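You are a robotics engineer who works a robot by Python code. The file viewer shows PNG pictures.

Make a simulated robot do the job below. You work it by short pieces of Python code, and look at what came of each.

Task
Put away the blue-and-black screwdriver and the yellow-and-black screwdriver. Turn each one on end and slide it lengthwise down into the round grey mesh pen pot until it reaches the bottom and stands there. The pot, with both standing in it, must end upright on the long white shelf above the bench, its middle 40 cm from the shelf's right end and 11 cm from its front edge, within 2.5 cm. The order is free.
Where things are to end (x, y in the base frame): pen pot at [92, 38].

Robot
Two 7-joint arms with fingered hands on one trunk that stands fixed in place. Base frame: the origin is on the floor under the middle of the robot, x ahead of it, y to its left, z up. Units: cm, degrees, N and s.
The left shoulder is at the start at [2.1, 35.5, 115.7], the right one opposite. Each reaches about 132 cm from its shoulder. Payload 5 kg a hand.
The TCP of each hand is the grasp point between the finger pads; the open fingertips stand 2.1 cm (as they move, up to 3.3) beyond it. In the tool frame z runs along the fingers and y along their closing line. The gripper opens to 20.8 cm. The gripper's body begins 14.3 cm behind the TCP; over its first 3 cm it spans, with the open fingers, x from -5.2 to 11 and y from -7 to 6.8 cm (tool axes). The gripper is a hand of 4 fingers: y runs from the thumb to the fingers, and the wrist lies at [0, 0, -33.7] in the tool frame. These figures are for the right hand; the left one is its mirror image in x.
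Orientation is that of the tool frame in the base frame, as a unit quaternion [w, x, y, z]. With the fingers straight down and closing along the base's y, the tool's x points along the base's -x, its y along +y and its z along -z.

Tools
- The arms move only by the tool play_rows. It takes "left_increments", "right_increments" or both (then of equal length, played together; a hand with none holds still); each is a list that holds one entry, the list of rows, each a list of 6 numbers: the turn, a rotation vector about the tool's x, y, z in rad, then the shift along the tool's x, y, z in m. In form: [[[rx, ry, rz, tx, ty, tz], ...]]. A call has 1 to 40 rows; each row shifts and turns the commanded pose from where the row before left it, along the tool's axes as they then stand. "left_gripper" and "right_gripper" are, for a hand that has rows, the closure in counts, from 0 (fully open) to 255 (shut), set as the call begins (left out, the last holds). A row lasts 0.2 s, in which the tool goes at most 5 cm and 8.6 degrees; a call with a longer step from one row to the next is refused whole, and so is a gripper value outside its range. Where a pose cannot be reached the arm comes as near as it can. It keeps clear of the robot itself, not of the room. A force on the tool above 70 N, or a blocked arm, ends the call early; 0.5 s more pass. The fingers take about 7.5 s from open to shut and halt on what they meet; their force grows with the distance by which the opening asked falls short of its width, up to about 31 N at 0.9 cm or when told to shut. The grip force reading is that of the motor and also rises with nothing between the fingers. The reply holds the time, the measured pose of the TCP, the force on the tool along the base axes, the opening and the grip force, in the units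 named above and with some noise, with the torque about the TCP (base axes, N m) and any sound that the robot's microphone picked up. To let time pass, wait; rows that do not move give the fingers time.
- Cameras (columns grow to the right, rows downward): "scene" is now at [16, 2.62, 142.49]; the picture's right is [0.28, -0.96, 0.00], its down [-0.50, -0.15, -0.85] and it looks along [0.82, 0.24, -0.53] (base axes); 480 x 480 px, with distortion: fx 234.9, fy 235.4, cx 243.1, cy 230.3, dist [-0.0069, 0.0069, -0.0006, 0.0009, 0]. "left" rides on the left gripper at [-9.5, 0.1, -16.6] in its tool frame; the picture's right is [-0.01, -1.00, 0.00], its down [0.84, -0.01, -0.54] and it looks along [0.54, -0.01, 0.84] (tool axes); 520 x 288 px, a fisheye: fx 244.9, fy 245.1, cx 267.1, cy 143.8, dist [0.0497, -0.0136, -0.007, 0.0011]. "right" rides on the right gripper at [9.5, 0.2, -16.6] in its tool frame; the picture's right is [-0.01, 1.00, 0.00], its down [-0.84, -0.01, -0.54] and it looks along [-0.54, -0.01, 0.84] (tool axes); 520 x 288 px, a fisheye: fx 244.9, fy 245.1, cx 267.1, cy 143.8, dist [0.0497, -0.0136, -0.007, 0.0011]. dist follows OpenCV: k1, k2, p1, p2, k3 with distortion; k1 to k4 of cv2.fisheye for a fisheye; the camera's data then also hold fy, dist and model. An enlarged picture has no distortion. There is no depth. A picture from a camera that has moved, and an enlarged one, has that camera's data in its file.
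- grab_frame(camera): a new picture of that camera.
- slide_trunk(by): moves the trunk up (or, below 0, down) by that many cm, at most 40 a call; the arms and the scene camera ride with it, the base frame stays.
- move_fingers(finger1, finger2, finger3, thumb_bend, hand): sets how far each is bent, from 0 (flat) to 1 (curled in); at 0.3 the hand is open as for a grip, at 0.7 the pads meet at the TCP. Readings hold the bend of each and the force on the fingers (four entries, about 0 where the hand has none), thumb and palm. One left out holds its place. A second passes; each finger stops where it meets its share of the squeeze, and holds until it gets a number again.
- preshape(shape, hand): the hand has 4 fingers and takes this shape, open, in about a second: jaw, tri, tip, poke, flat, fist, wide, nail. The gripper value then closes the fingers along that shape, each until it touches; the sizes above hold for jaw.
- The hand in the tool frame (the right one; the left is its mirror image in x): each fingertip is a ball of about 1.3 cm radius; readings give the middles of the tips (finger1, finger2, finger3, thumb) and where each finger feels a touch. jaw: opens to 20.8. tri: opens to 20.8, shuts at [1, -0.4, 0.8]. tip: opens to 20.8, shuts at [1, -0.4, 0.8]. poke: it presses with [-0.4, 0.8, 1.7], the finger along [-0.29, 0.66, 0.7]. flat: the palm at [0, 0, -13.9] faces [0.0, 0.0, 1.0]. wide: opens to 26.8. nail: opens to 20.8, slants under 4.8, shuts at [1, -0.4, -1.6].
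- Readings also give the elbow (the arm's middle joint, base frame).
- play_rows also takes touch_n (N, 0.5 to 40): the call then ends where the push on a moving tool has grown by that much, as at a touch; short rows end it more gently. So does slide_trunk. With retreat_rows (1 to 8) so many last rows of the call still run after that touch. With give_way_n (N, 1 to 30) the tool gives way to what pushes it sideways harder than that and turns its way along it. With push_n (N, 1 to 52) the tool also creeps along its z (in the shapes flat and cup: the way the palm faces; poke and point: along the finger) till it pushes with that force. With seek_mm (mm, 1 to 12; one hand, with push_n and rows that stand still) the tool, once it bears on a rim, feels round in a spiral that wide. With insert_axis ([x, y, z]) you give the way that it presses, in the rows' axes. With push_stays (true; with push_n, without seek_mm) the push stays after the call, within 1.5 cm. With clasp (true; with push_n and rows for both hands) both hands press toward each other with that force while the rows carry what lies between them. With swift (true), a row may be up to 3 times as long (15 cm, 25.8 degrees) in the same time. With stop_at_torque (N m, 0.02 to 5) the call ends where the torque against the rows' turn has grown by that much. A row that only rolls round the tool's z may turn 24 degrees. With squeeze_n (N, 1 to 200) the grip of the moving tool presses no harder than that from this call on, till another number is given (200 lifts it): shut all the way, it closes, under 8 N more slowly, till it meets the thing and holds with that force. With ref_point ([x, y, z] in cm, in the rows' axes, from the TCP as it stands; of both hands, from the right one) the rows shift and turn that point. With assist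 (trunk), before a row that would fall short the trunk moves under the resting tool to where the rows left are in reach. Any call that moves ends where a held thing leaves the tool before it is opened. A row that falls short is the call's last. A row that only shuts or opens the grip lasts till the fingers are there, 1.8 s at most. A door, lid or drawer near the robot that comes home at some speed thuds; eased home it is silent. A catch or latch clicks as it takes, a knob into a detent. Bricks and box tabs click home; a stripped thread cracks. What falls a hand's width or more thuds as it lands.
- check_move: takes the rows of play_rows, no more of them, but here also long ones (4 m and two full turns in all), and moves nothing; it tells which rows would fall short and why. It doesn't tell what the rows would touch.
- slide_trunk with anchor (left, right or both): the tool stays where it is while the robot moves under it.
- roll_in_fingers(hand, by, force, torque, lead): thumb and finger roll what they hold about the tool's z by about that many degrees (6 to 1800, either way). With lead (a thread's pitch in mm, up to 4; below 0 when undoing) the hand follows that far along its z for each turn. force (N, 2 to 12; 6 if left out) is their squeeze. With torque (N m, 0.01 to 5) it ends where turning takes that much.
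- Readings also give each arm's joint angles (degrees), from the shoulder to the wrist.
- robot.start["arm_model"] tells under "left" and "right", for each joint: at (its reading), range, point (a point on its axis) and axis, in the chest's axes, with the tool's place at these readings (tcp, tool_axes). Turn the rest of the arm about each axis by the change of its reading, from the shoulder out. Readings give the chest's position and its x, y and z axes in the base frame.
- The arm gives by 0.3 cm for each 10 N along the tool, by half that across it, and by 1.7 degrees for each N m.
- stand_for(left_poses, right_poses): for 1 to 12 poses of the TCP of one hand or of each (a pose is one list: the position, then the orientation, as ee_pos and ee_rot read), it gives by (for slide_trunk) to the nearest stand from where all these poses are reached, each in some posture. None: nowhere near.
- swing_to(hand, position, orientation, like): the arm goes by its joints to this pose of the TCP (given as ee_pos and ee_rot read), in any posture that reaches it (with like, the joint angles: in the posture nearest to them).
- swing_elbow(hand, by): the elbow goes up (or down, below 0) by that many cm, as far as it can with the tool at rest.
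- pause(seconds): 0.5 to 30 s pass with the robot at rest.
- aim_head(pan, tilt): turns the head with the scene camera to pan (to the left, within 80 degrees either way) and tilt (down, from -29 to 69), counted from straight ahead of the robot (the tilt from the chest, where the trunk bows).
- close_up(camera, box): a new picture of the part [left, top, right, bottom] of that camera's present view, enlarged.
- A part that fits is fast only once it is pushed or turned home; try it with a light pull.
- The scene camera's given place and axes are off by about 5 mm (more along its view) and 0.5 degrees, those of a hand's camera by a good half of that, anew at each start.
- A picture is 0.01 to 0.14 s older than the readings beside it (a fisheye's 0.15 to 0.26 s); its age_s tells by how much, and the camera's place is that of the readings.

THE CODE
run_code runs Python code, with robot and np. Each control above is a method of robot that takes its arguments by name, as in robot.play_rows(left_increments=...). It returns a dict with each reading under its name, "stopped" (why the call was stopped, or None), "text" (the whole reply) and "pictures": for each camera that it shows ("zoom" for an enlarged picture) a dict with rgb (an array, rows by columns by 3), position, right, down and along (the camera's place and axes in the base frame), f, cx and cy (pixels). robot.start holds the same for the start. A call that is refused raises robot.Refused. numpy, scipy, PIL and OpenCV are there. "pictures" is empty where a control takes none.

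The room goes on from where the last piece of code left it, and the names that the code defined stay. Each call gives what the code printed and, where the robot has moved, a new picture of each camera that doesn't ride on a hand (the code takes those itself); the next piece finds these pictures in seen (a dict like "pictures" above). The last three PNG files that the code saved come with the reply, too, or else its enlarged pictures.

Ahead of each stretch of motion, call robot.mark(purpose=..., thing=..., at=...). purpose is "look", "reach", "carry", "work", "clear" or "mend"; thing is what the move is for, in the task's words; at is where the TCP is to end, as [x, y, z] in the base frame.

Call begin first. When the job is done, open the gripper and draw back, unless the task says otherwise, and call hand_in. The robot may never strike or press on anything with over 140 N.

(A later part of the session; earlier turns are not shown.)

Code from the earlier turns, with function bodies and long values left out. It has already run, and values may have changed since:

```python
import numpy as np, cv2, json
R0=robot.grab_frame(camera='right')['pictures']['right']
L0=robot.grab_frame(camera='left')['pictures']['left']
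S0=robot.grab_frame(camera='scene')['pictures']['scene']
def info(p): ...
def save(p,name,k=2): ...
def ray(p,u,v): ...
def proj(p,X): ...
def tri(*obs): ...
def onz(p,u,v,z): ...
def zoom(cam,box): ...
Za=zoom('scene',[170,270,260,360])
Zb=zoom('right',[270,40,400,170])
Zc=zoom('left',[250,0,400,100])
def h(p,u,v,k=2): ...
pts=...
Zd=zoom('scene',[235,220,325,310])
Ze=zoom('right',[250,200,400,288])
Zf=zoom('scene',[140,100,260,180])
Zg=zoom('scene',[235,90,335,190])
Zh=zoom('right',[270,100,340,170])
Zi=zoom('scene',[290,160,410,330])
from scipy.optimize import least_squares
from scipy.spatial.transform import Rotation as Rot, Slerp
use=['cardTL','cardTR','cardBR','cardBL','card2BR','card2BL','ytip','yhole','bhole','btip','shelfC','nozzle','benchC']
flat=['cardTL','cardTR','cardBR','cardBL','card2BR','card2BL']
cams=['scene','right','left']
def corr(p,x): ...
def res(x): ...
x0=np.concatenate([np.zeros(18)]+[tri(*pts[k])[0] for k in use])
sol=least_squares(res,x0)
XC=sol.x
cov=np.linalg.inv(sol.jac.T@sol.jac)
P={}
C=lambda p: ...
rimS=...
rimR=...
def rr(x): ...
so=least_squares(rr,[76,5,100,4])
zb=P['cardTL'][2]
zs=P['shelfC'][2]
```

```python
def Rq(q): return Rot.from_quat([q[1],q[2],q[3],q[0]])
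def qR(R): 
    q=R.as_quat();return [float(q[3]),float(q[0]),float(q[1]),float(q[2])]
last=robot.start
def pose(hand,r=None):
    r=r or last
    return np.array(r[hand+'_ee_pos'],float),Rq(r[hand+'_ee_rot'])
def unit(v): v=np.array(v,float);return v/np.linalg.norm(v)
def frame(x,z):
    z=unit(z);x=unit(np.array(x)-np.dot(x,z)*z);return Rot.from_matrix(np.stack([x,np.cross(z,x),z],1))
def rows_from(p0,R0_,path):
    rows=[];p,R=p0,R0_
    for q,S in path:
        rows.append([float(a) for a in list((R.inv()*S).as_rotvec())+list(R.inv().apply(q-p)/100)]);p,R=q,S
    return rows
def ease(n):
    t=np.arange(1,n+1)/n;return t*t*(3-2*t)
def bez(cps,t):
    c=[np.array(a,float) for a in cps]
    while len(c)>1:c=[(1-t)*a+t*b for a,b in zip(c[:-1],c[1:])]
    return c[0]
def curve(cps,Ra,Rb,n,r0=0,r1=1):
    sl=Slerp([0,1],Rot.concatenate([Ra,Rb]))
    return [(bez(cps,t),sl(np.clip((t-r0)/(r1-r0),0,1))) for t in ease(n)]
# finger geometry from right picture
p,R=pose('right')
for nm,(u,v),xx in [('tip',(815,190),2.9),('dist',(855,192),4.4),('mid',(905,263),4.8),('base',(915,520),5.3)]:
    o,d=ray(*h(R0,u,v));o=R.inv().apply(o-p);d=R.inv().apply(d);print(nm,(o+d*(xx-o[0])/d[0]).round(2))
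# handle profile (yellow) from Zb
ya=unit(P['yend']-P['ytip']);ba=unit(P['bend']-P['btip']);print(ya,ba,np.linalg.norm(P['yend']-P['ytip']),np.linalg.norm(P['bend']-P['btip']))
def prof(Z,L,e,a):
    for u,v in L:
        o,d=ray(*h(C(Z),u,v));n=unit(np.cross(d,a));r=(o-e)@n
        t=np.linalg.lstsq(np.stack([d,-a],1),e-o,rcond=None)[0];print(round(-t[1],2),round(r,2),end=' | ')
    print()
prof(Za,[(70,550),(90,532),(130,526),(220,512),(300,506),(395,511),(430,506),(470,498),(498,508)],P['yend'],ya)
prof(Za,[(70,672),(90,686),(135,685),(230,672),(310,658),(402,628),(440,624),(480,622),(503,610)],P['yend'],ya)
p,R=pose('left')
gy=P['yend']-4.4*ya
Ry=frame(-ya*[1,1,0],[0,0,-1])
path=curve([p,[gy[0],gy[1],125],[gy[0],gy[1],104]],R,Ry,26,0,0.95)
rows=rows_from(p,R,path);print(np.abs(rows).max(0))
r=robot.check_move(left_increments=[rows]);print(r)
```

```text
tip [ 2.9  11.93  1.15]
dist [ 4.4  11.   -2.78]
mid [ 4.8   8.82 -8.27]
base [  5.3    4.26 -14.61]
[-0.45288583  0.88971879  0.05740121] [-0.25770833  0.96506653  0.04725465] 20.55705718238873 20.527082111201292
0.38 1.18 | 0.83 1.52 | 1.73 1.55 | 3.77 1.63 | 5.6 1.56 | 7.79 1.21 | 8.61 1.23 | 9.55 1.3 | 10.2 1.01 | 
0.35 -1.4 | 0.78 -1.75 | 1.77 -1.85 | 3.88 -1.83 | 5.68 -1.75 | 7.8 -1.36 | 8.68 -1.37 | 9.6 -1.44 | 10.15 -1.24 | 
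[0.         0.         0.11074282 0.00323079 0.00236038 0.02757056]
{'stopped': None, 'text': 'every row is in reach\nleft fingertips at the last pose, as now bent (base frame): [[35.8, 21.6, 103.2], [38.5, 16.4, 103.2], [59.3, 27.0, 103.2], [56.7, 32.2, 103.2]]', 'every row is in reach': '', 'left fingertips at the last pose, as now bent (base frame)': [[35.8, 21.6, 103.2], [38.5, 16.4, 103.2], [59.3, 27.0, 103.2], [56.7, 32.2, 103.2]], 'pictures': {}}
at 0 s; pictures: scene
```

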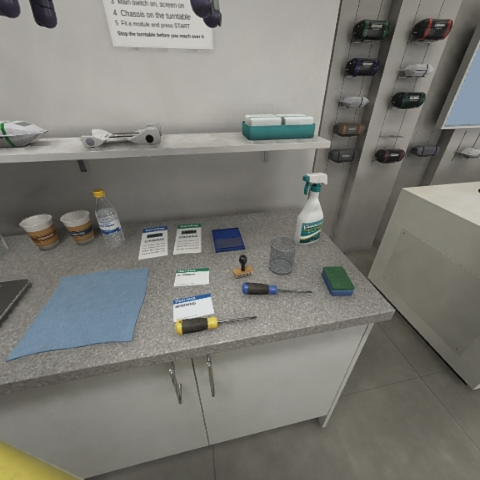

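```python
ZB=91.03;pot=np.array([76.98,6.95,ZB]);up=np.array([0,0,1.])
def e(A): return np.array([np.cos(np.radians(A)),np.sin(np.radians(A)),0])
def axis(A,t): return np.sin(np.radians(t))*e(A)+np.cos(np.radians(t))*up
def handR(hand,a,H):
    z=e(H)-up*(e(H)@a)/a[2]
    return frame(a if hand=='right' else -a,z)
def ins(hand,tip,A,t,H,L=16.1,dz=1.45):
    a=axis(A,t);R=handR(hand,a,H);return tip+L*a-dz*R.apply([0,0,1]),R
def chk(hand,poses):
    p,R=pose(hand);r=robot.check_move(**{hand+'_increments':[rows_from(p,R,poses)]});print(r['text'])
G=lambda g,z:np.array([g[0],g[1],z])
for H in(-20,-35):
    ps=[(G(gy,104),Ry),(G(gy,94),Ry),(G(gy,104),Ry),ins('left',pot+13*up,-62,8,H),ins('left',pot-3*e(-62)+.3*up,-62,29,H)]
    print(ps[-1][0],ps[-1][0]-33.7*ps[-1][1].apply([0,0,1]))
    chk('left',ps)
gb=P['bend']-4.4*ba;Rb=frame(ba*[1,1,0],[0,0,-1])
def potR(H,pt): return frame(up,np.cos(np.radians(pt))*e(H)-np.sin(np.radians(pt))*up)
for H in(45,):
    ps=[(G(gb,104),Rb),(G(gb,94),Rb),(G(gb,108),Rb),ins('right',pot+13*up,118,8,H),ins('right',pot-3*e(118)+.3*up,118,28,H),
      (pot+5.5*up-12*e(32),potR(32,15)),(pot+5.5*up,potR(32,15)),(pot+25*up,potR(32,15)),(np.array([78,25,138.]),potR(32,15)),(np.array([92.3,38,132.4]),potR(32,15))]
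    chk('right',ps)
```

```text
[ 77.97616508   3.16560071 105.96365616] [ 48.69551464  13.82288592 118.79937904]
every row is in reach
left fingertips at the last pose, as now bent (base frame): [[84.4, 11.5, 111.7], [83.0, 14.0, 106.6], [72.7, -5.8, 99.6], [74.0, -8.3, 104.7]]
[ 78.17105207   3.45274793 106.05347753] [ 53.419844    20.78373039 120.97677294]
every row is in reach
left fingertips at the last pose, as now bent (base frame): [[86.8, 10.4, 110.5], [85.5, 12.9, 105.5], [70.5, -4.5, 100.8], [71.8, -6.9, 105.9]]
right hand would fall short: row 1, 2, 3, 4 (row 1: joint 3, 7 at its end (1 is at the shoulder); short by 17.5 cm and 28.0 degrees; another posture of the arm reaches the last pose; with assist the robot looks for a place from which the rows are in reach)
right fingertips at the last pose, as now bent (base frame): [[99.8, 29.0, 135.1], [98.5, 28.2, 129.5], [86.2, 47.9, 129.5], [87.4, 48.7, 135.1]]
at 0 s; pictures: scene
```

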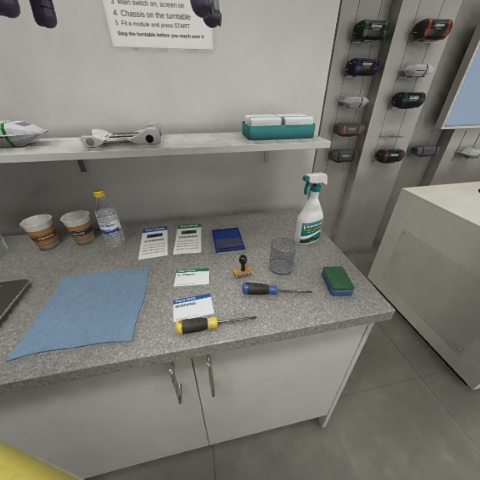

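```python
def play(path,grip=None,hand='left',base=None,show=True,**kw):
    global last,cmd
    p,R=base or pose(hand)
    rows=rows_from(p,R,path)
    a={hand+'_increments':[rows]}
    if grip is not None:a[hand+'_gripper']=int(grip)
    last=robot.play_rows(**a,**kw);cmd=path[-1]
    if show: print('\n'.join(l for l in last['text'].split('\n') if not l.startswith(('right_','chest axes','head','trunk'))));print('stopped',last['stopped'])
    return last
def grab(c):
    p=robot.grab_frame(camera=c)['pictures'][c];p['cam']=c;return p
def zoom(cam,box):
    p=robot.close_up(camera=cam,box=[int(b) for b in box])['pictures']['zoom'];p['cam']=cam;return p
p,R=pose('left')
robot.mark(purpose='reach',thing='yellow-and-black screwdriver',at=[float(gy[0]),float(gy[1]),94.0])
play(curve([p,G(gy,125),G(gy,101)],R,Ry,28,0,0.97),grip=185)
L1=grab('left');save(L1,'a.png');R1=grab('right');save(R1,'b.png')
Z1=zoom('left',[150,20,390,260]);save(Z1,'c.png')
```

```text
t: 6.0
left_ee_pos: [47.5, 24.33, 101.1]
left_ee_rot: [-0.001, 0.851, -0.525, -0.001]
left_wrist_force: [0.4, -0.3, 0.0]
left_moment: [-0.02, 0.04, -0.02]
left_gripper_width: 5.67
left_gripper_force: 0.1
left_shape: jaw
left_bend: [0.59, 0.59, 0.59, 0.59]
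left_finger forces: [0.1, 0.1, 0.0, 0.1, 0.0, 0.0]
left_fingertips: [[-2.9, 4.13, 0.84], [2.93, 4.1, 0.88], [2.84, -4.06, 0.87], [-2.89, -4.21, 0.8]]
left_joint angles: [143.9, 39.0, -125.7, 126.9, -55.1, 71.3, 95.3]
left_elbow: [28.0, 65.09, 147.81]
left joints allow a turn about the tool's z of: [280.0, -90.0]
chest position: [0.04, -0.08, 115.48]
stopped None
at 6 s; pictures: scene, a.png, b.png, c.png
```

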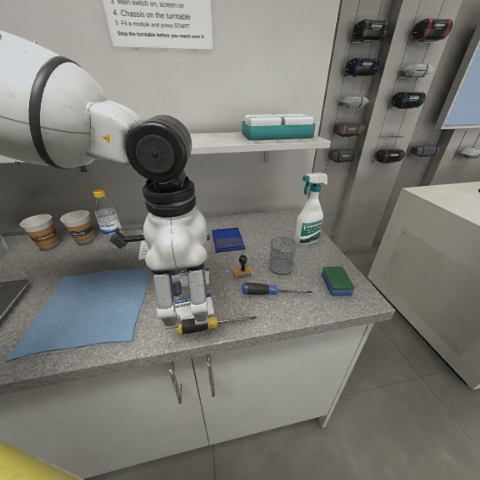

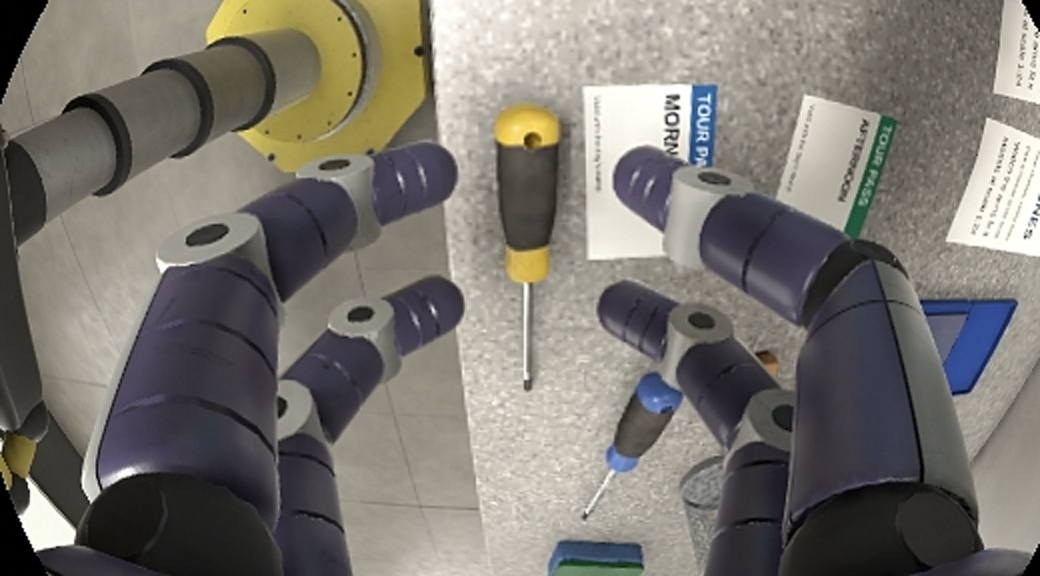

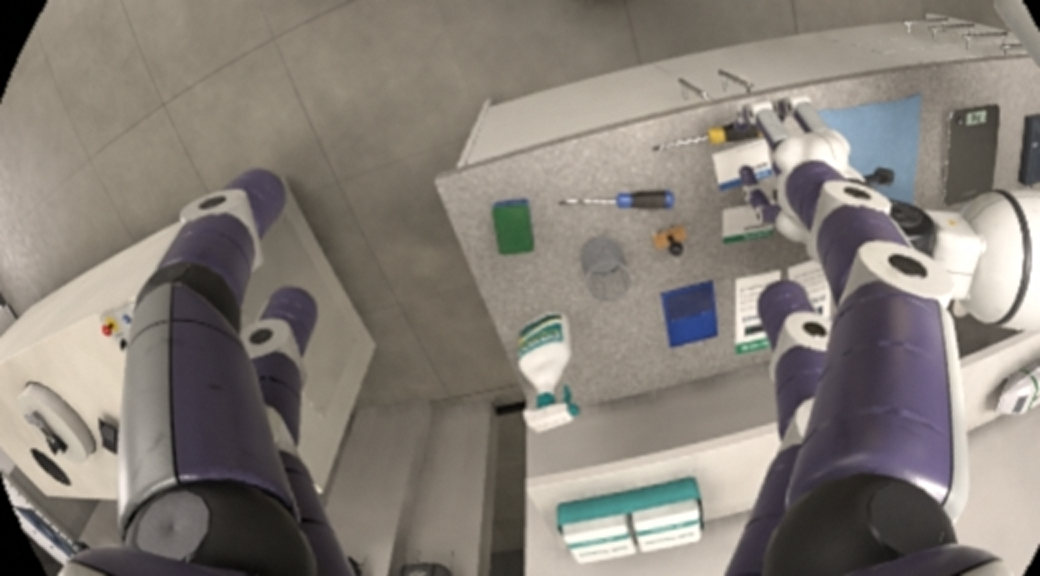

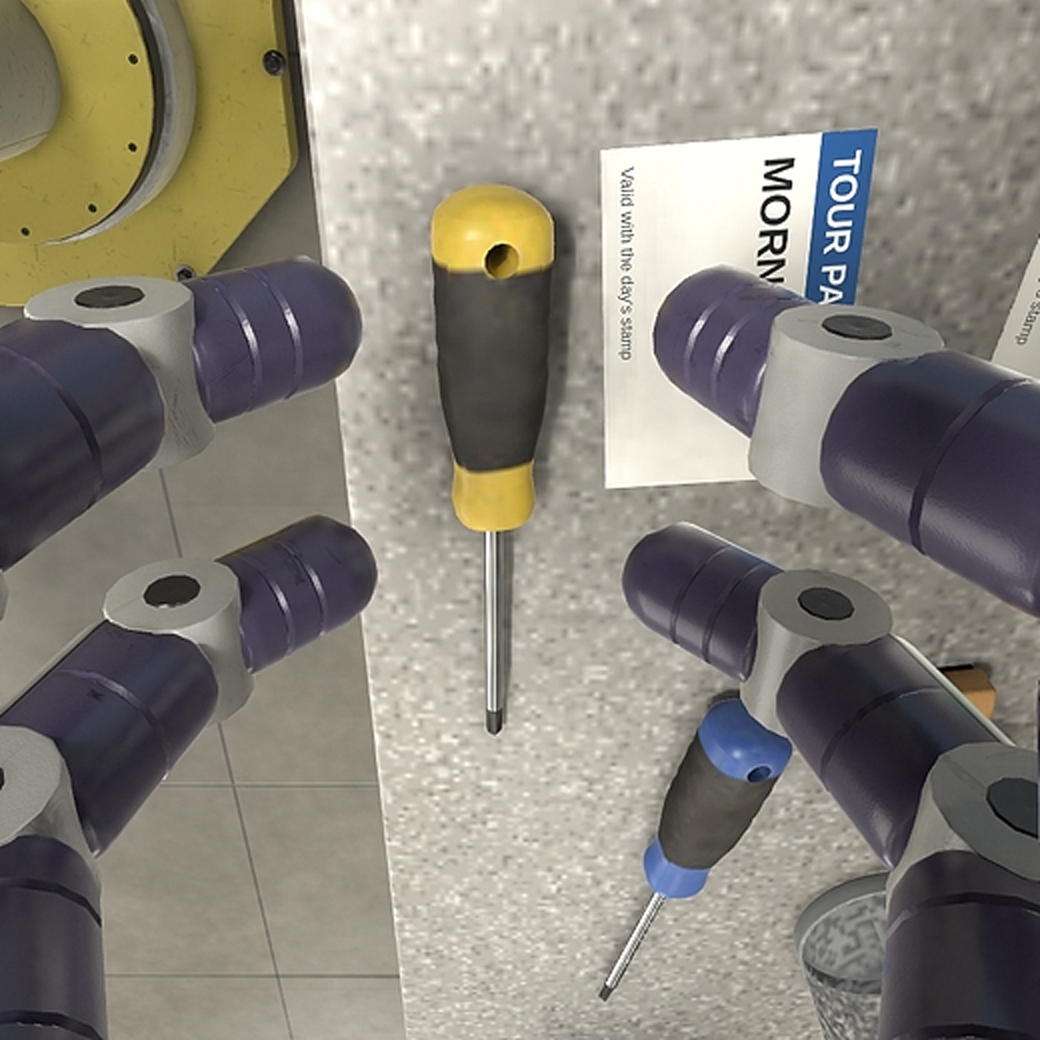

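```python
for z in (Za,Zd,Zf,Zg,Zi,S0): z['shot']='s0'
for z in (Zb,Ze,Zh,R0): z['shot']='r0'
for z in (Zc,L0): z['shot']='l0'
for z in (Z1,L1): z['shot']='l1'
for k,o in dict(cardTL=h(Z1,878,129),cardBL=h(Z1,601,149),cardBR=h(Z1,606,488),yhole=h(Z1,502,260),ytip=h(Z1,494,735),bhole=h(Z1,759,773),btip=h(Z1,602,1000),card2BL=h(L1,804,95),yneck=h(Z1,493,522),yend=h(Z1,493,185)).items(): pts[k].append(o)
shots=['s0','r0','l0','l1']
def corr(p,x):
    i=cams.index(p['cam']);d=x[6*i:6*i+6].copy()
    if p.get('shot') in shots: j=3+shots.index(p['shot']);d+=x[6*j:6*j+6]
    A=np.stack([p['right'],p['down'],p['along']],1);B=A@Rot.from_rotvec(np.radians(d[3:])).as_matrix()
    q=dict(p);q['position']=p['position']+A@d[:3];q['right'],q['down'],q['along']=B.T
    return q
def bundle(extra=None):
    global XC,P
    n0=18+6*len(shots)
    def res(x):
        r=[]
        for i in range(3+len(shots)):
            sp,sr=(0.35,0.35) if i==0 else (0.2,0.25) if i<3 else (0.04,0.07)
            r+=list(x[6*i:6*i+3]/sp)+list(x[6*i+3:6*i+6]/sr)
        zs=[]
        for j,k in enumerate(use):
            X=x[n0+3*j:n0+3+3*j]
            if k in flat: zs.append(X[2])
            for p,u,v in pts[k]: r+=list((proj(corr(p,x),X)[0]-[u,v])/(0.6 if k in flat else 1.2))
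        r+=list((np.array(zs)-np.mean(zs))/0.03)
        if extra:r+=list(extra(x,np.mean(zs)))
        return np.array(r)
    x0=np.concatenate([np.zeros(n0)]+[tri(*pts[k])[0] for k in use])
    sol=least_squares(res,x0);XC=sol.x;print(XC[:n0].reshape(-1,6).round(2),sol.cost)
    print('sd',np.sqrt(np.diag(np.linalg.inv(sol.jac.T@sol.jac)))[n0:n0+3])
    for k,v in pts.items():
        P[k],er=tri(*[(corr(p,XC),u,w) for p,u,w in v]);print(k,P[k],er)
bundle()
p1,Rl1=pose('left')
tl=lambda X,ps=None:(lambda p,R:R.inv().apply(np.array(X)-p).round(2))(*(ps or pose('left')))
for k in('yend','yneck','ytip'):print(k,tl(P[k]))
for nm,Z,(u,v),xx in [('tipA',Z1,(292,324),-2.9),('tipB',Z1,(721,333),-2.9),('tipC',Z1,(320,571),2.9),('tipD',Z1,(679,578),2.9),('dist',L1,(712,179),-4.4),('dist',L1,(335,164),-4.4),('dist far',L1,(701,321),1.4),('mid',L1,(207,235),-4.8)]:
    o,d=ray(*h(C(Z),u,v));o=Rl1.inv().apply(o-p1);d=Rl1.inv().apply(d);print(nm,(o+d*(xx-o[0])/d[0]).round(2))
so=least_squares(rr,[76,5,100,4]);print('rim',so.x)
print('stamp top',tri(h(C(Zd),86,385),h(C(Zb),482,704)))
```

```text
[[ 0.   -0.11 -0.63 -0.24  0.29 -0.07]
 [ 0.1   0.03 -0.03 -0.01  0.21  0.07]
 [ 0.02  0.13  0.3   0.01 -0.08 -0.22]
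 [ 0.   -0.   -0.01 -0.01  0.01 -0.  ]
 [ 0.    0.   -0.   -0.    0.02  0.01]
 [-0.   -0.    0.   -0.   -0.03 -0.  ]
 [ 0.01  0.01  0.01  0.01  0.02 -0.02]] 10.410560642463166
sd [0.11758209 0.10427651 0.24353344]
cardTL [53.71 33.86 91.3 ] [0.0, 0.04, 0.03, 0.02]
cardTR [59.16 24.98 91.33] [0.0, 0.02, 0.02]
cardBR [52.95 21.14 91.3 ] [0.01, 0.02, 0.03, 0.01]
cardBL [47.47 30.04 91.28] [0.03, 0.05, 0.07, 0.01]
card2BR [62.52 26.83 91.31] [0.02, 0.02, 0.01]
ytip [54.58  9.93 91.8 ] [0.04, 0.04, 0.01, 0.03]
yneck [49.96 18.93 92.42] [0.09, 0.04, 0.06, 0.06]
yhole [46.1 26.9 94.3] [0.04, 0.03, 0.04, 0.01]
yend [45.28 28.15 92.95] [0.12, 0.17, 0.1, 0.1]
bhole [62.8  14.94 94.35] [0.01, 0.02, 0.02, 0.01]
bend [62.22 16.29 92.81] [0.06, 0.04, 0.03]
btip [67.45 -3.44 91.92] [0.05, 0.03, 0.04, 0.06]
bneck [64.88  6.31 92.49] [0.1, 0.12, 0.18]
shelfC [100.75  -2.55 126.98] [0.01, 0.01]
shelfCb [100.76  -2.58 124.98] [0.02, 0.02]
nozzle [ 91.49   4.02 116.87] [0.01, 0.01]
benchC [ 67.59 -25.28  91.18] [0.08, 0.25, 0.19]
card2BL [58.47 36.42 91.35] [0.02, 0.07, 0.05]
yend [-4.39  0.28  8.16]
yneck [5.95 0.23 8.66]
ytip [16.07  0.14  9.26]
tipA [-2.9   4.42  1.87]
tipB [-2.9  -4.46  1.75]
tipC [2.9  4.28 1.27]
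tipD [ 2.9 -4.2  1.2]
dist [-4.4  -5.59 -2.1 ]
dist [-4.4   6.78 -1.03]
dist far [ 1.4  -6.44 -1.73]
mid [-4.8   7.85 -7.12]
rim [ 76.5181065    6.9841164  100.88696292   4.03020534]
stamp top (array([69.13, 17.75, 98.83]), [0.21, 0.21])
at 6 s; pictures: none, as the robot has not moved
```

```python
tipobs=[((293,325),[-2.9,4.13,.85]),((722,334),[-2.9,-4.13,.85]),((321,572),[2.9,4.13,.85]),((678,579),[2.9,-4.13,.85])]
def extra(x,zb):
    r=[]
    for (u,v),t in tipobs:
        r+=list((proj(corr(Z1,x),p1+Rl1.apply(t))[0]-h(Z1,u,v)[1:])/2.0)
    return r
bundle(extra);print(np.round(extra(XC,0),1))
for k in('yend','yneck','ytip'):print(k,tl(P[k]))
print(tl(Z1['position']),Rl1.inv().apply(Z1['along']))
```

```text
[[ 0.1  -0.12 -0.57 -0.21  0.34 -0.1 ]
 [ 0.05  0.05 -0.03 -0.04  0.15  0.05]
 [-0.04  0.37  0.43  0.18  0.09 -0.21]
 [ 0.   -0.   -0.01 -0.01  0.01 -0.  ]
 [ 0.    0.   -0.   -0.    0.01  0.  ]
 [ 0.   -0.01  0.    0.04 -0.    0.01]
 [-0.01  0.03  0.01 -0.03  0.01 -0.03]] 15.732001306229783
sd [0.07609173 0.05837787 0.17694996]
cardTL [53.78 33.68 91.38] [0.0, 0.04, 0.02, 0.02]
cardTR [59.24 24.81 91.4 ] [0.01, 0.02, 0.01]
cardBR [53.03 20.98 91.37] [0.01, 0.02, 0.04, 0.01]
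cardBL [47.56 29.86 91.37] [0.02, 0.05, 0.07, 0.02]
card2BR [62.59 26.66 91.38] [0.02, 0.02, 0.02]
ytip [54.68  9.78 91.85] [0.03, 0.03, 0.03, 0.01]
yneck [50.04 18.77 92.5 ] [0.09, 0.03, 0.06, 0.05]
yhole [46.18 26.72 94.39] [0.04, 0.03, 0.05, 0.01]
yend [45.36 27.96 93.04] [0.12, 0.17, 0.1, 0.09]
bhole [62.88 14.79 94.41] [0.02, 0.01, 0.01, 0.01]
bend [62.3  16.13 92.88] [0.05, 0.04, 0.03]
btip [67.57 -3.58 91.93] [0.04, 0.02, 0.05, 0.03]
bneck [64.97  6.17 92.56] [0.11, 0.12, 0.2]
shelfC [100.78  -2.66 127.05] [0.0, 0.0]
shelfCb [100.8   -2.7  125.05] [0.03, 0.03]
nozzle [ 91.53   3.89 116.93] [0.02, 0.02]
benchC [ 67.7  -25.43  91.26] [0.08, 0.29, 0.26]
card2BL [58.55 36.23 91.42] [0.02, 0.07, 0.05]
[ 0.7  1.  -1.6  0.6  0.4  0.2  0.5 -0.3]
yend [-4.18  0.29  8.07]
yneck [6.13 0.23 8.58]
ytip [16.25  0.12  9.21]
[ -9.6    0.07 -16.5 ] [ 0.5391235  -0.00712728  0.84212409]
at 6 s; pictures: none, as the robot has not moved
```

```python
ZB=91.37
ya=unit(P['yend']-P['ytip']);gy=P['yend']-4.15*ya
Ry=frame(-ya,np.array([0,0,-1.])+ya*ya[2])
tg=np.array([gy[0],gy[1],92.9])-0.85*Ry.apply([0,0,1]);print(tg)
p,R=pose('left')
robot.mark(purpose='reach',thing='yellow-and-black screwdriver',at=tg.tolist())
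play(curve([p,G(tg,97),tg],R,Ry,10),grip=197,touch_n=4)
if not last['stopped']:
    play([cmd]*8,grip=255,base=cmd,squeeze_n=20)
Z2=zoom('left',[150,20,390,260]);save(Z2,'a.png');save(zoom('scene',[140,250,270,360]),'b.png')
```

```text
[47.27256423 24.22926848 93.74856169]
t: 9.5
left_ee_pos: [47.4, 24.15, 93.67]
left_ee_rot: [-0.014, 0.853, -0.521, -0.023]
left_wrist_force: [0.1, 0.4, 0.4]
left_moment: [0.0, 0.02, -0.01]
left_gripper_width: 4.71
left_gripper_force: 0.0
left_shape: jaw
left_bend: [0.61, 0.61, 0.61, 0.61]
left_finger forces: [0.0, 0.2, 0.0, 0.1, 0.0, 0.0]
left_fingertips: [[-2.95, 3.6, 0.76], [2.97, 3.55, 0.78], [2.92, -3.59, 0.83], [-2.98, -3.65, 0.81]]
left_joint angles: [136.4, 36.6, -126.3, 128.5, -62.2, 68.9, 101.0]
left_elbow: [33.02, 63.38, 145.08]
left joints allow a turn about the tool's z of: [280.0, -80.0]
chest position: [0.03, -0.06, 115.49]
stopped None
t: 13.5
left_ee_pos: [47.41, 24.15, 93.72]
left_ee_rot: [-0.014, 0.854, -0.52, -0.023]
left_wrist_force: [-0.9, 0.5, -0.1]
left_mean force: [-0.08, 0.17, 0.34]
left_moment: [0.0, 0.01, -0.02]
left_gripper_width: 0.54
left_gripper_force: 3.4
left_shape: jaw
left_bend: [0.7, 0.66, 0.66, 0.7]
left_finger forces: [0.1, 3.5, 3.5, 0.0, 0.0, 0.0]
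left_fingertips: [[-2.96, 1.19, 0.79], [2.93, 2.29, 0.93], [2.82, -2.34, 0.87], [-2.86, -1.13, 0.77]]
left_touch: [-, [3.25, 1.21, 0.89], [3.3, -1.47, 0.7], -]
left_joint angles: [136.5, 36.6, -126.3, 128.5, -62.2, 68.9, 101.0]
left_elbow: [33.06, 63.42, 145.0]
left joints allow a turn about the tool's z of: [280.0, -80.0]
chest position: [0.03, -0.07, 115.49]
stopped None
at 14 s; pictures: scene, a.png, b.png
```

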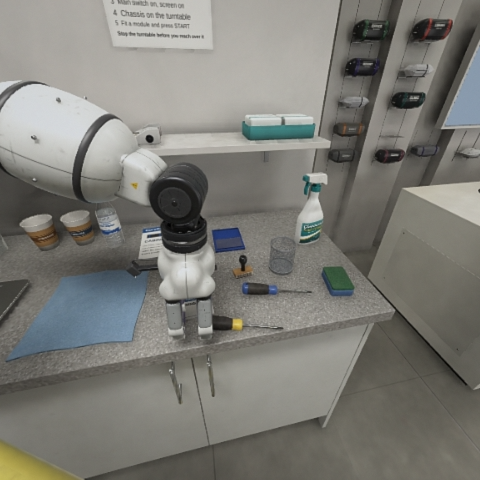

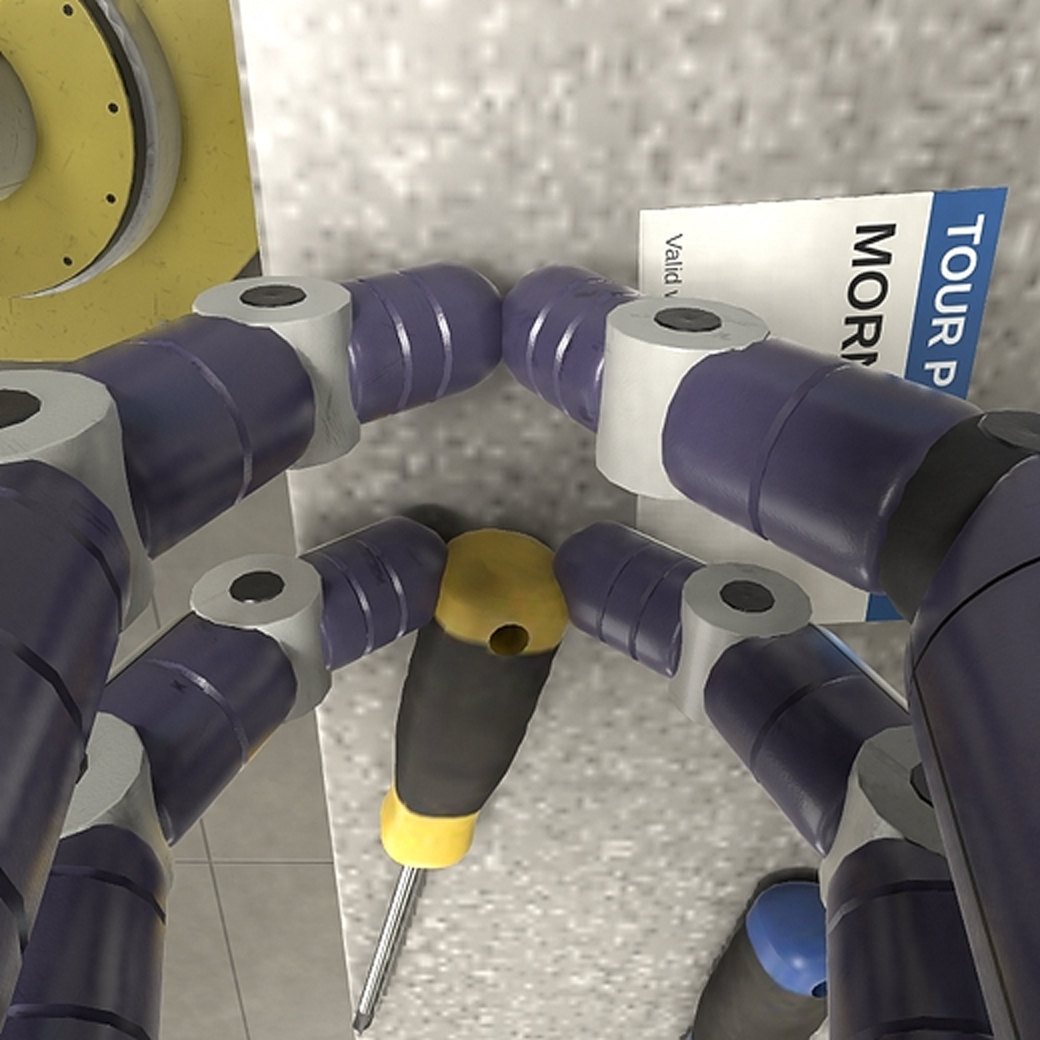

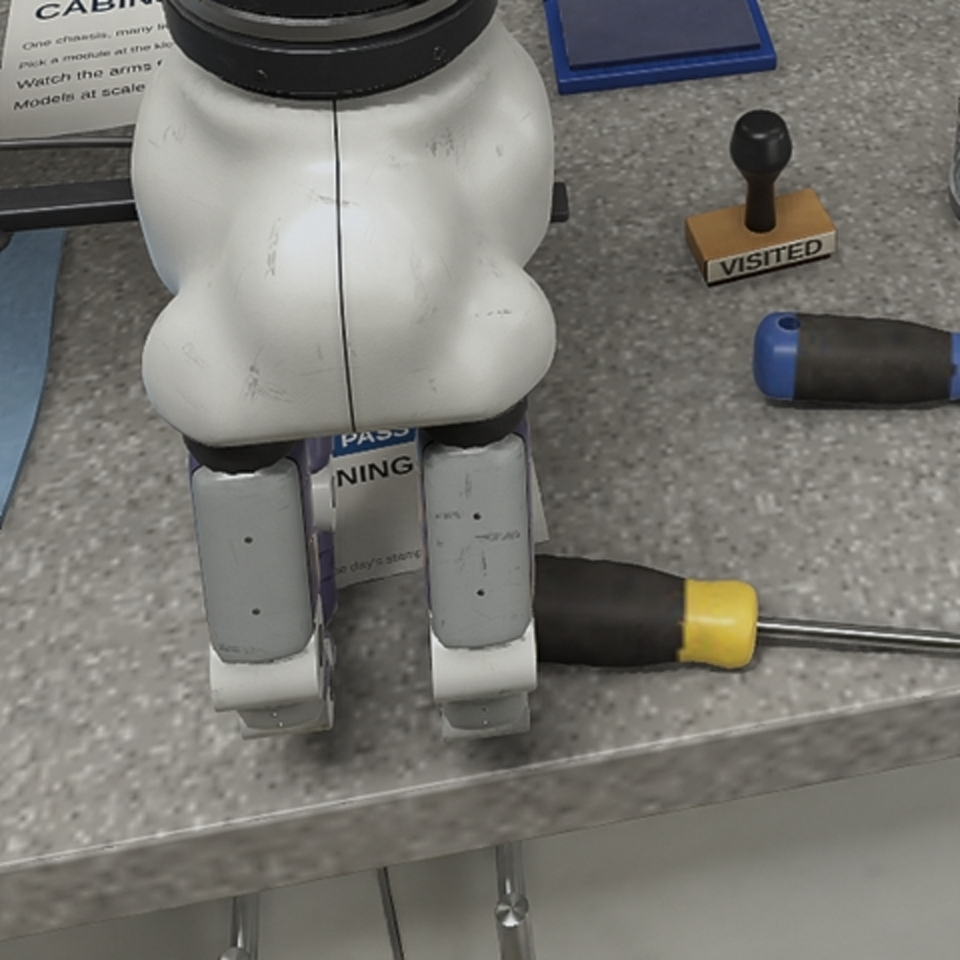

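```python
print(last['text'])
Z3=zoom('left',[217,120,317,220]);save(Z3,'a.png')
Z4=zoom('scene',[195,280,290,370]);save(Z4,'b.png')
Z5=zoom('right',[290,30,400,130]);save(Z5,'c.png')
print(tl(onz(*h(C(Z2),509,638),94.39)),tl(onz(*h(C(Z2),357,1033),91.85)),tl(onz(*h(C(Z2),641,210),ZB)),onz(*h(C(Z2),641,210),ZB),onz(*h(C(Z2),1008,187),ZB))
```

```text
t: 13.5
left_ee_pos: [47.41, 24.15, 93.72]
left_ee_rot: [-0.014, 0.854, -0.52, -0.023]
left_wrist_force: [-0.9, 0.5, -0.1]
left_mean force: [-0.08, 0.17, 0.34]
left_moment: [0.0, 0.01, -0.02]
left_gripper_width: 0.54
left_gripper_force: 3.4
left_shape: jaw
left_bend: [0.7, 0.66, 0.66, 0.7]
left_finger forces: [0.1, 3.5, 3.5, 0.0, 0.0, 0.0]
left_fingertips: [[-2.96, 1.19, 0.79], [2.93, 2.29, 0.93], [2.82, -2.34, 0.87], [-2.86, -1.13, 0.77]]
left_touch: [-, [3.25, 1.21, 0.89], [3.3, -1.47, 0.7], -]
left_joint angles: [136.5, 36.6, -126.3, 128.5, -62.2, 68.9, 101.0]
left_elbow: [33.06, 63.42, 145.0]
right_ee_pos: [44.97, -12.96, 154.82]
right_ee_rot: [0.0, -0.106, 0.994, 0.001]
right_wrist_force: [-0.9, 0.1, 0.3]
right_mean force: [0.0, 0.17, 0.01]
right_moment: [-0.03, -0.04, -0.02]
right_gripper_width: 20.81
right_gripper_force: 0.0
right_shape: jaw
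right_bend: [0.3, 0.3, 0.3, 0.3]
right_finger forces: [0.1, 0.0, 0.0, 0.0, 0.0, 0.0]
right_fingertips: [[2.92, 11.61, 0.86], [-2.86, 11.56, 0.89], [-2.91, -11.65, 0.91], [2.88, -11.71, 0.87]]
right_joint angles: [169.6, 7.9, -130.8, 63.0, -14.5, 115.1, 119.8]
right_elbow: [13.61, -39.99, 165.23]
left joints allow a turn about the tool's z of: [280.0, -80.0]
trunk travel left (down, up): [-53.4, 8.7]
chest position: [0.03, -0.07, 115.49]
chest axes: [[1.0, 0.0, -0.0023], [0.0, 1.0, 0.0], [0.0023, 0.0, 1.0]]
head pan, tilt: [16.4, 31.8]
[ 3.32 -0.06 -0.85] [21.75  4.77  0.7 ] [-4.92 -2.59  2.62] [47.39 29.83 91.37] [53.6  33.65 91.37]
at 14 s; pictures: a.png, b.png, c.png
```

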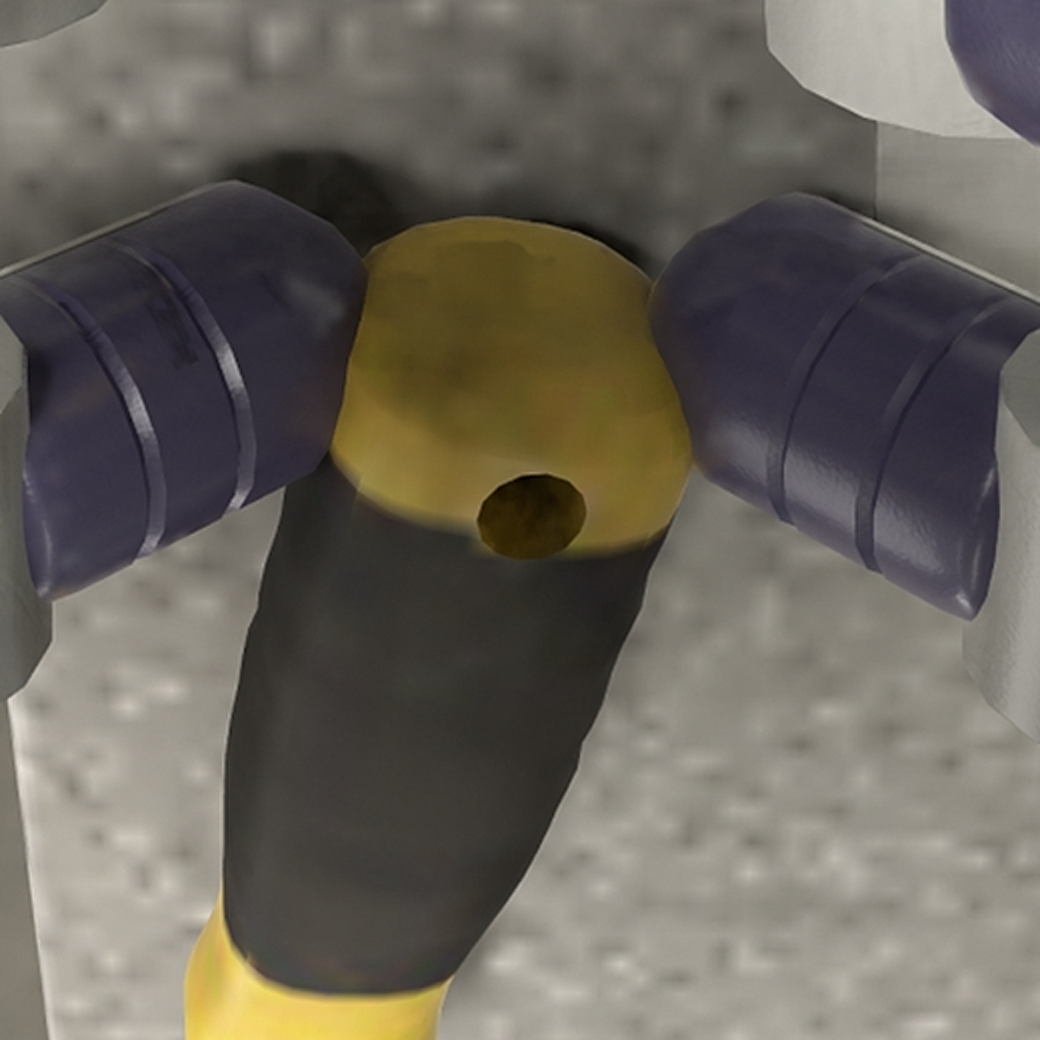

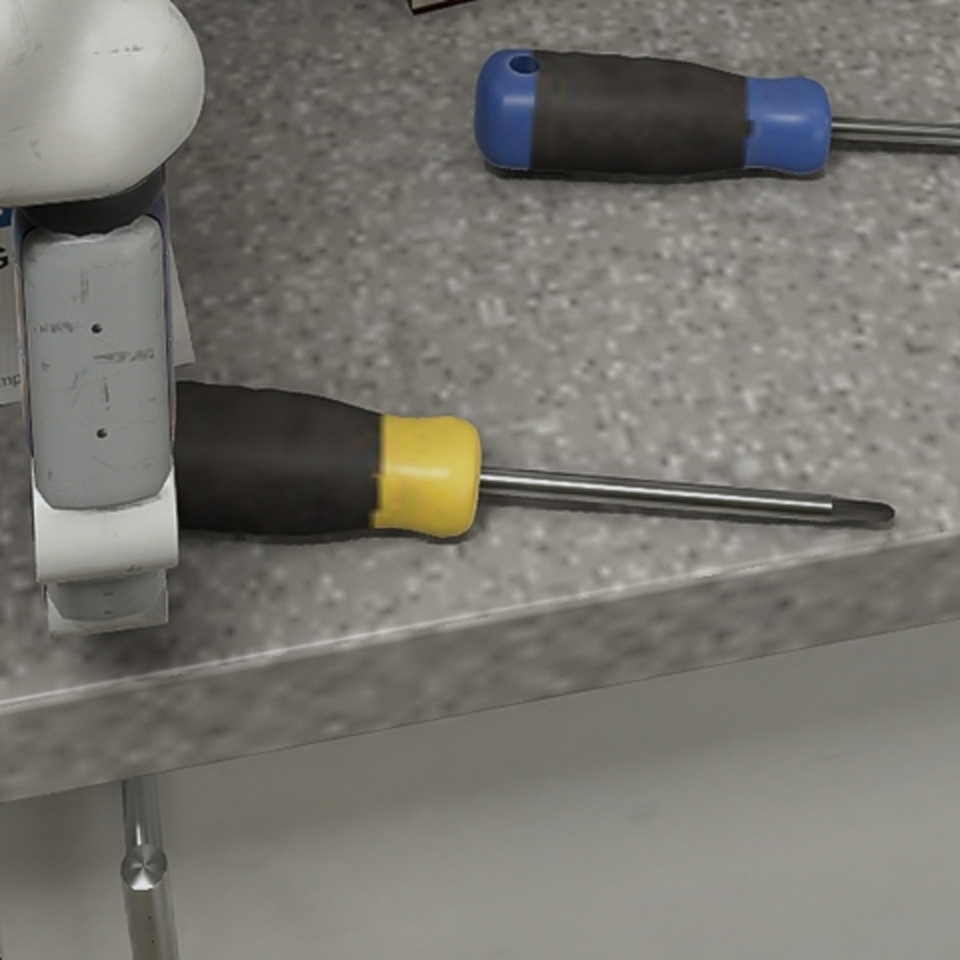

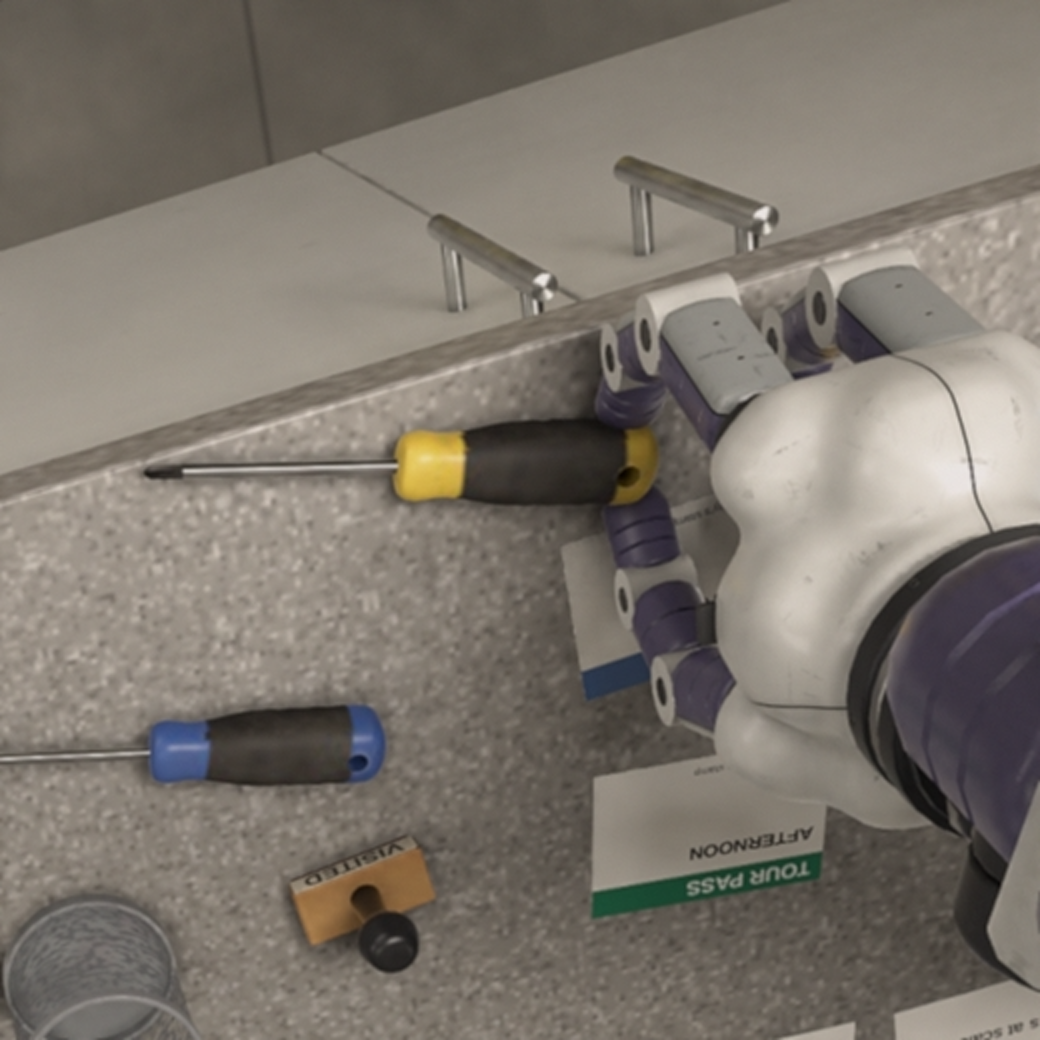

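```python
t2=tri(h(C(Z2),357,1033),h(C(Z4),895,513),h(C(Z5),144,472));n2=tri(h(C(Z4),480,477),h(C(Z5),397,465));ho=tri(h(C(Z2),509,638),h(C(Z5),628,475))
print(t2,n2,ho,onz(*h(C(Z5),659,462),93.04))
info(Z4);info(Z5);info(Z2)
ya2=unit(n2[0]-t2[0]);print(ya2,t2[0]+20.5*ya2,tl(t2[0]+20.5*ya2),tl(t2[0]),tl(n2[0]))
prof(Z5,[(650,432),(635,426),(560,419),(500,423),(465,431),(415,431)],t2[0]+20.5*ya2,ya2)
prof(Z5,[(650,490),(630,503),(560,505),(500,505),(465,498),(415,501)],t2[0]+20.5*ya2,ya2)
```

```text
(array([53.28,  2.69, 91.88]), [0.16, 0.08, 0.12]) (array([50.98, 12.58, 92.53]), [0.04, 0.04]) (array([49.12, 21.11, 94.26]), [0.06, 0.06]) [48.68 22.71 93.04]
{'position': array([ 16.  ,   2.62, 142.51]), 'right': array([ 0.2831, -0.9591,  0.    ]), 'down': array([-0.5047, -0.149 , -0.8503]), 'along': array([ 0.8156,  0.2407, -0.5262]), 'f': 1184.2, 'cx': 243.3, 'cy': -237.5, 'age_s': 0.035, 'cam': 'scene'}
{'position': array([ 35.57, -14.76, 171.38]), 'right': array([-1.958e-01,  9.807e-01,  5.000e-04]), 'down': array([0.8245, 0.1642, 0.5414]), 'along': array([ 0.5308,  0.1065, -0.8407]), 'f': 951.6, 'cx': -89.5, 'cy': 547.3, 'age_s': 0.203, 'cam': 'right'}
{'position': array([ 43.28,  31.77, 110.7 ]), 'right': array([0.883 , 0.4695, 0.0014]), 'down': array([ 0.4081, -0.769 ,  0.4919]), 'along': array([ 0.2319, -0.4338, -0.8707]), 'f': 452.3, 'cx': 252.4, 'cy': 269.5, 'age_s': 0.246, 'cam': 'left'}
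[-0.2260508   0.97201846  0.06388392] [48.64595852 22.61637835 93.18962042] [ 1.96 -0.39  0.43] [21.83  4.64  0.67] [11.96  2.14  0.55]
0.48 -1.14 | 1.09 -1.38 | 4.07 -1.69 | 6.42 -1.58 | 7.77 -1.29 | 9.76 -1.32 | 
0.21 1.08 | 0.95 1.58 | 3.72 1.62 | 6.12 1.58 | 7.54 1.29 | 9.54 1.38 |
at 14 s; pictures: none, as the robot has not moved
```

```python
gy2=np.array([49.91,17.35,92.83])
ya2=unit([-0.2272,0.9738,0.03])
Ry2=frame(-ya2,np.array([0,0,-1.])+ya2*ya2[2])
tg=gy2-0.85*Ry2.apply([0,0,1]);print(tg)
robot.mark(purpose='mend',thing='yellow-and-black screwdriver',at=tg.tolist())
p,R=pose('left')
sl=Slerp([0,1],Rot.concatenate([R,Ry2]))
f0=p+R.apply([2.9,0,0]);f1=tg+Ry2.apply([2.9,0,0])
path=[(p,R)]*3
for t in ease(10):
    S=sl(min(1,t/0.6));path.append((f0+(f1-f0)*t-S.apply([2.9,0,0])+up*0.5*np.sin(np.pi*t),S))
play(path[:2],grip=187)
play(path[3:],base=cmd,touch_n=4)
Z2=zoom('left',[150,20,390,260]);save(Z2,'a.png')
```

```text
[49.91579154 17.32517694 93.67961772]
t: 14.7
left_ee_pos: [47.41, 24.14, 93.71]
left_ee_rot: [-0.014, 0.853, -0.522, -0.023]
left_wrist_force: [-1.8, 0.8, 0.1]
left_mean force: [-0.21, 0.13, 0.2]
left_moment: [-0.02, 0.01, 0.01]
left_gripper_width: 5.45
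left_gripper_force: 0.1
left_shape: jaw
left_bend: [0.59, 0.59, 0.6, 0.59]
left_finger forces: [0.0, 0.0, 0.0, 0.0, 0.0, 0.0]
left_fingertips: [[-2.84, 4.06, 0.91], [2.91, 4.05, 0.76], [2.83, -4.01, 0.79], [-2.91, -4.1, 0.93]]
left_joint angles: [136.5, 36.6, -126.3, 128.5, -62.2, 68.9, 101.0]
left_elbow: [33.06, 63.42, 145.0]
left joints allow a turn about the tool's z of: [280.0, -80.0]
chest position: [0.03, -0.07, 115.49]
stopped None
t: 18.3
left_ee_pos: [49.99, 17.28, 93.6]
left_ee_rot: [-0.007, 0.785, -0.62, -0.013]
left_wrist_force: [0.1, -0.5, 0.2]
left_moment: [-0.03, 0.03, 0.02]
left_gripper_width: 5.45
left_gripper_force: 0.0
left_shape: jaw
left_bend: [0.59, 0.59, 0.6, 0.59]
left_finger forces: [0.1, 0.0, 0.0, 0.1, 0.0, 0.0]
left_fingertips: [[-2.84, 4.06, 0.91], [2.91, 4.05, 0.76], [2.83, -4.01, 0.79], [-2.91, -4.1, 0.93]]
left_joint angles: [132.0, 30.0, -121.5, 123.3, -62.0, 67.9, 90.4]
left_elbow: [37.42, 58.35, 144.6]
left joints allow a turn about the tool's z of: [270.0, -100.0]
chest position: [0.02, -0.07, 115.44]
stopped None
at 18 s; pictures: scene, a.png
```

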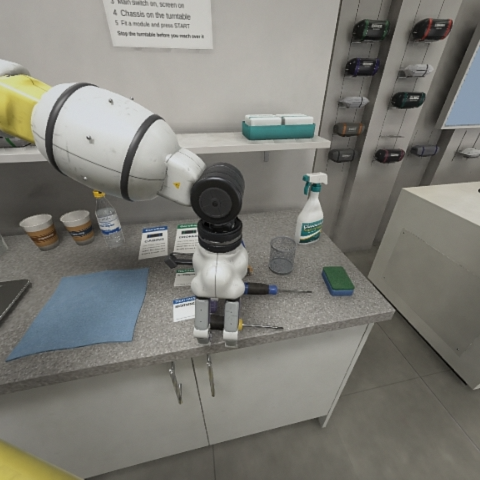

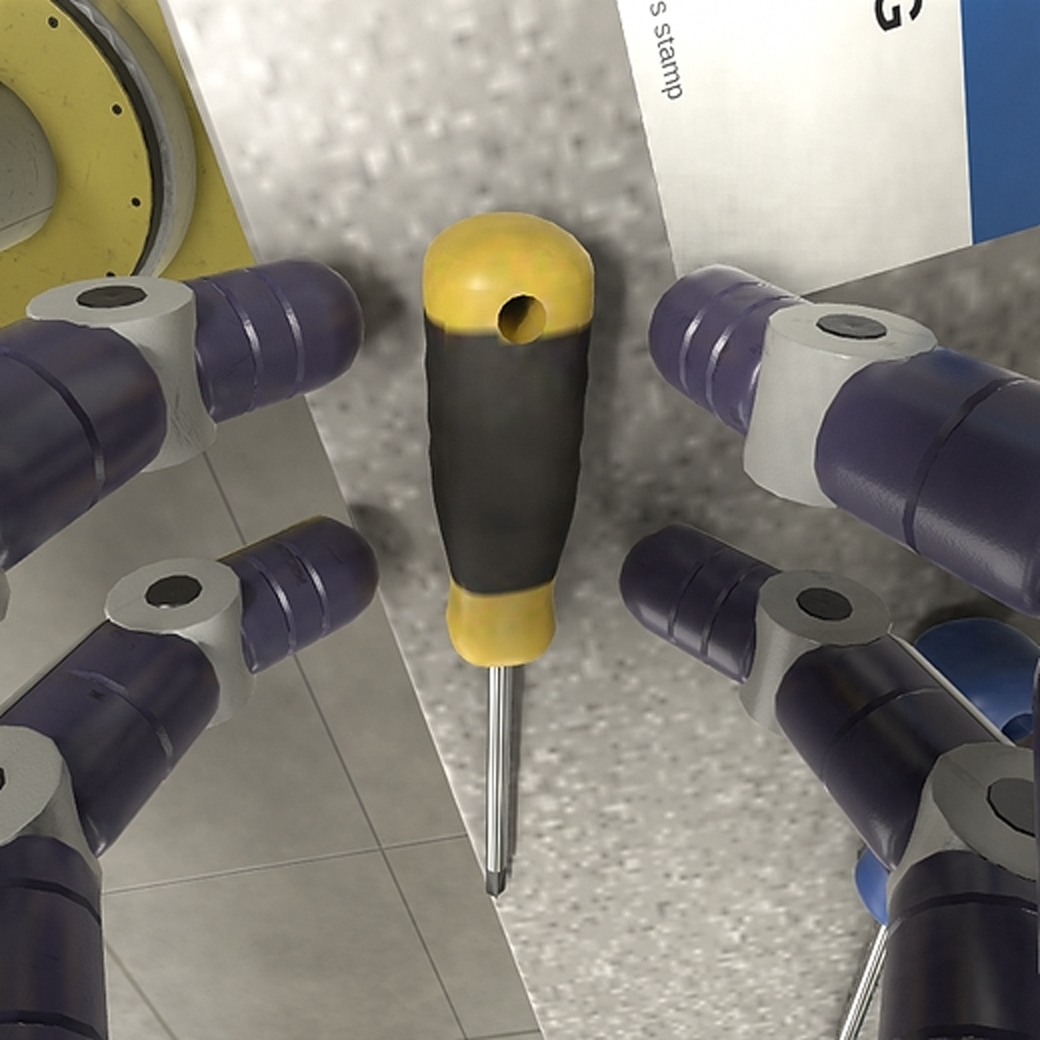

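```python
play([cmd]*3,grip=255,base=cmd,squeeze_n=7)
Z2=zoom('left',[150,20,390,260]);save(Z2,'a.png')
```

```text
t: 20.6
left_ee_pos: [49.98, 17.3, 93.58]
left_ee_rot: [-0.007, 0.785, -0.62, -0.012]
left_wrist_force: [-1.2, -0.5, 0.4]
left_mean force: [-0.13, 0.09, 0.15]
left_moment: [-0.02, 0.01, 0.01]
left_gripper_width: 2.74
left_gripper_force: 4.9
left_shape: jaw
left_bend: [0.65, 0.67, 0.66, 0.64]
left_finger forces: [3.9, 5.0, 4.5, 0.0, 4.1, 0.0]
left_fingertips: [[-2.95, 2.5, 0.81], [2.92, 2.2, 0.78], [2.92, -2.34, 0.75], [-2.88, -2.65, 0.75]]
left_touch: [[-2.62, 1.53, 1.0], [2.82, 1.22, 1.0], [2.76, -1.49, 0.93], [-2.51, -1.73, 0.55]]
left_joint angles: [132.0, 30.1, -121.5, 123.4, -62.1, 67.8, 90.4]
left_elbow: [37.17, 58.12, 144.67]
left joints allow a turn about the tool's z of: [270.0, -100.0]
chest position: [0.03, -0.07, 115.45]
stopped None
at 21 s; pictures: scene, a.png
```

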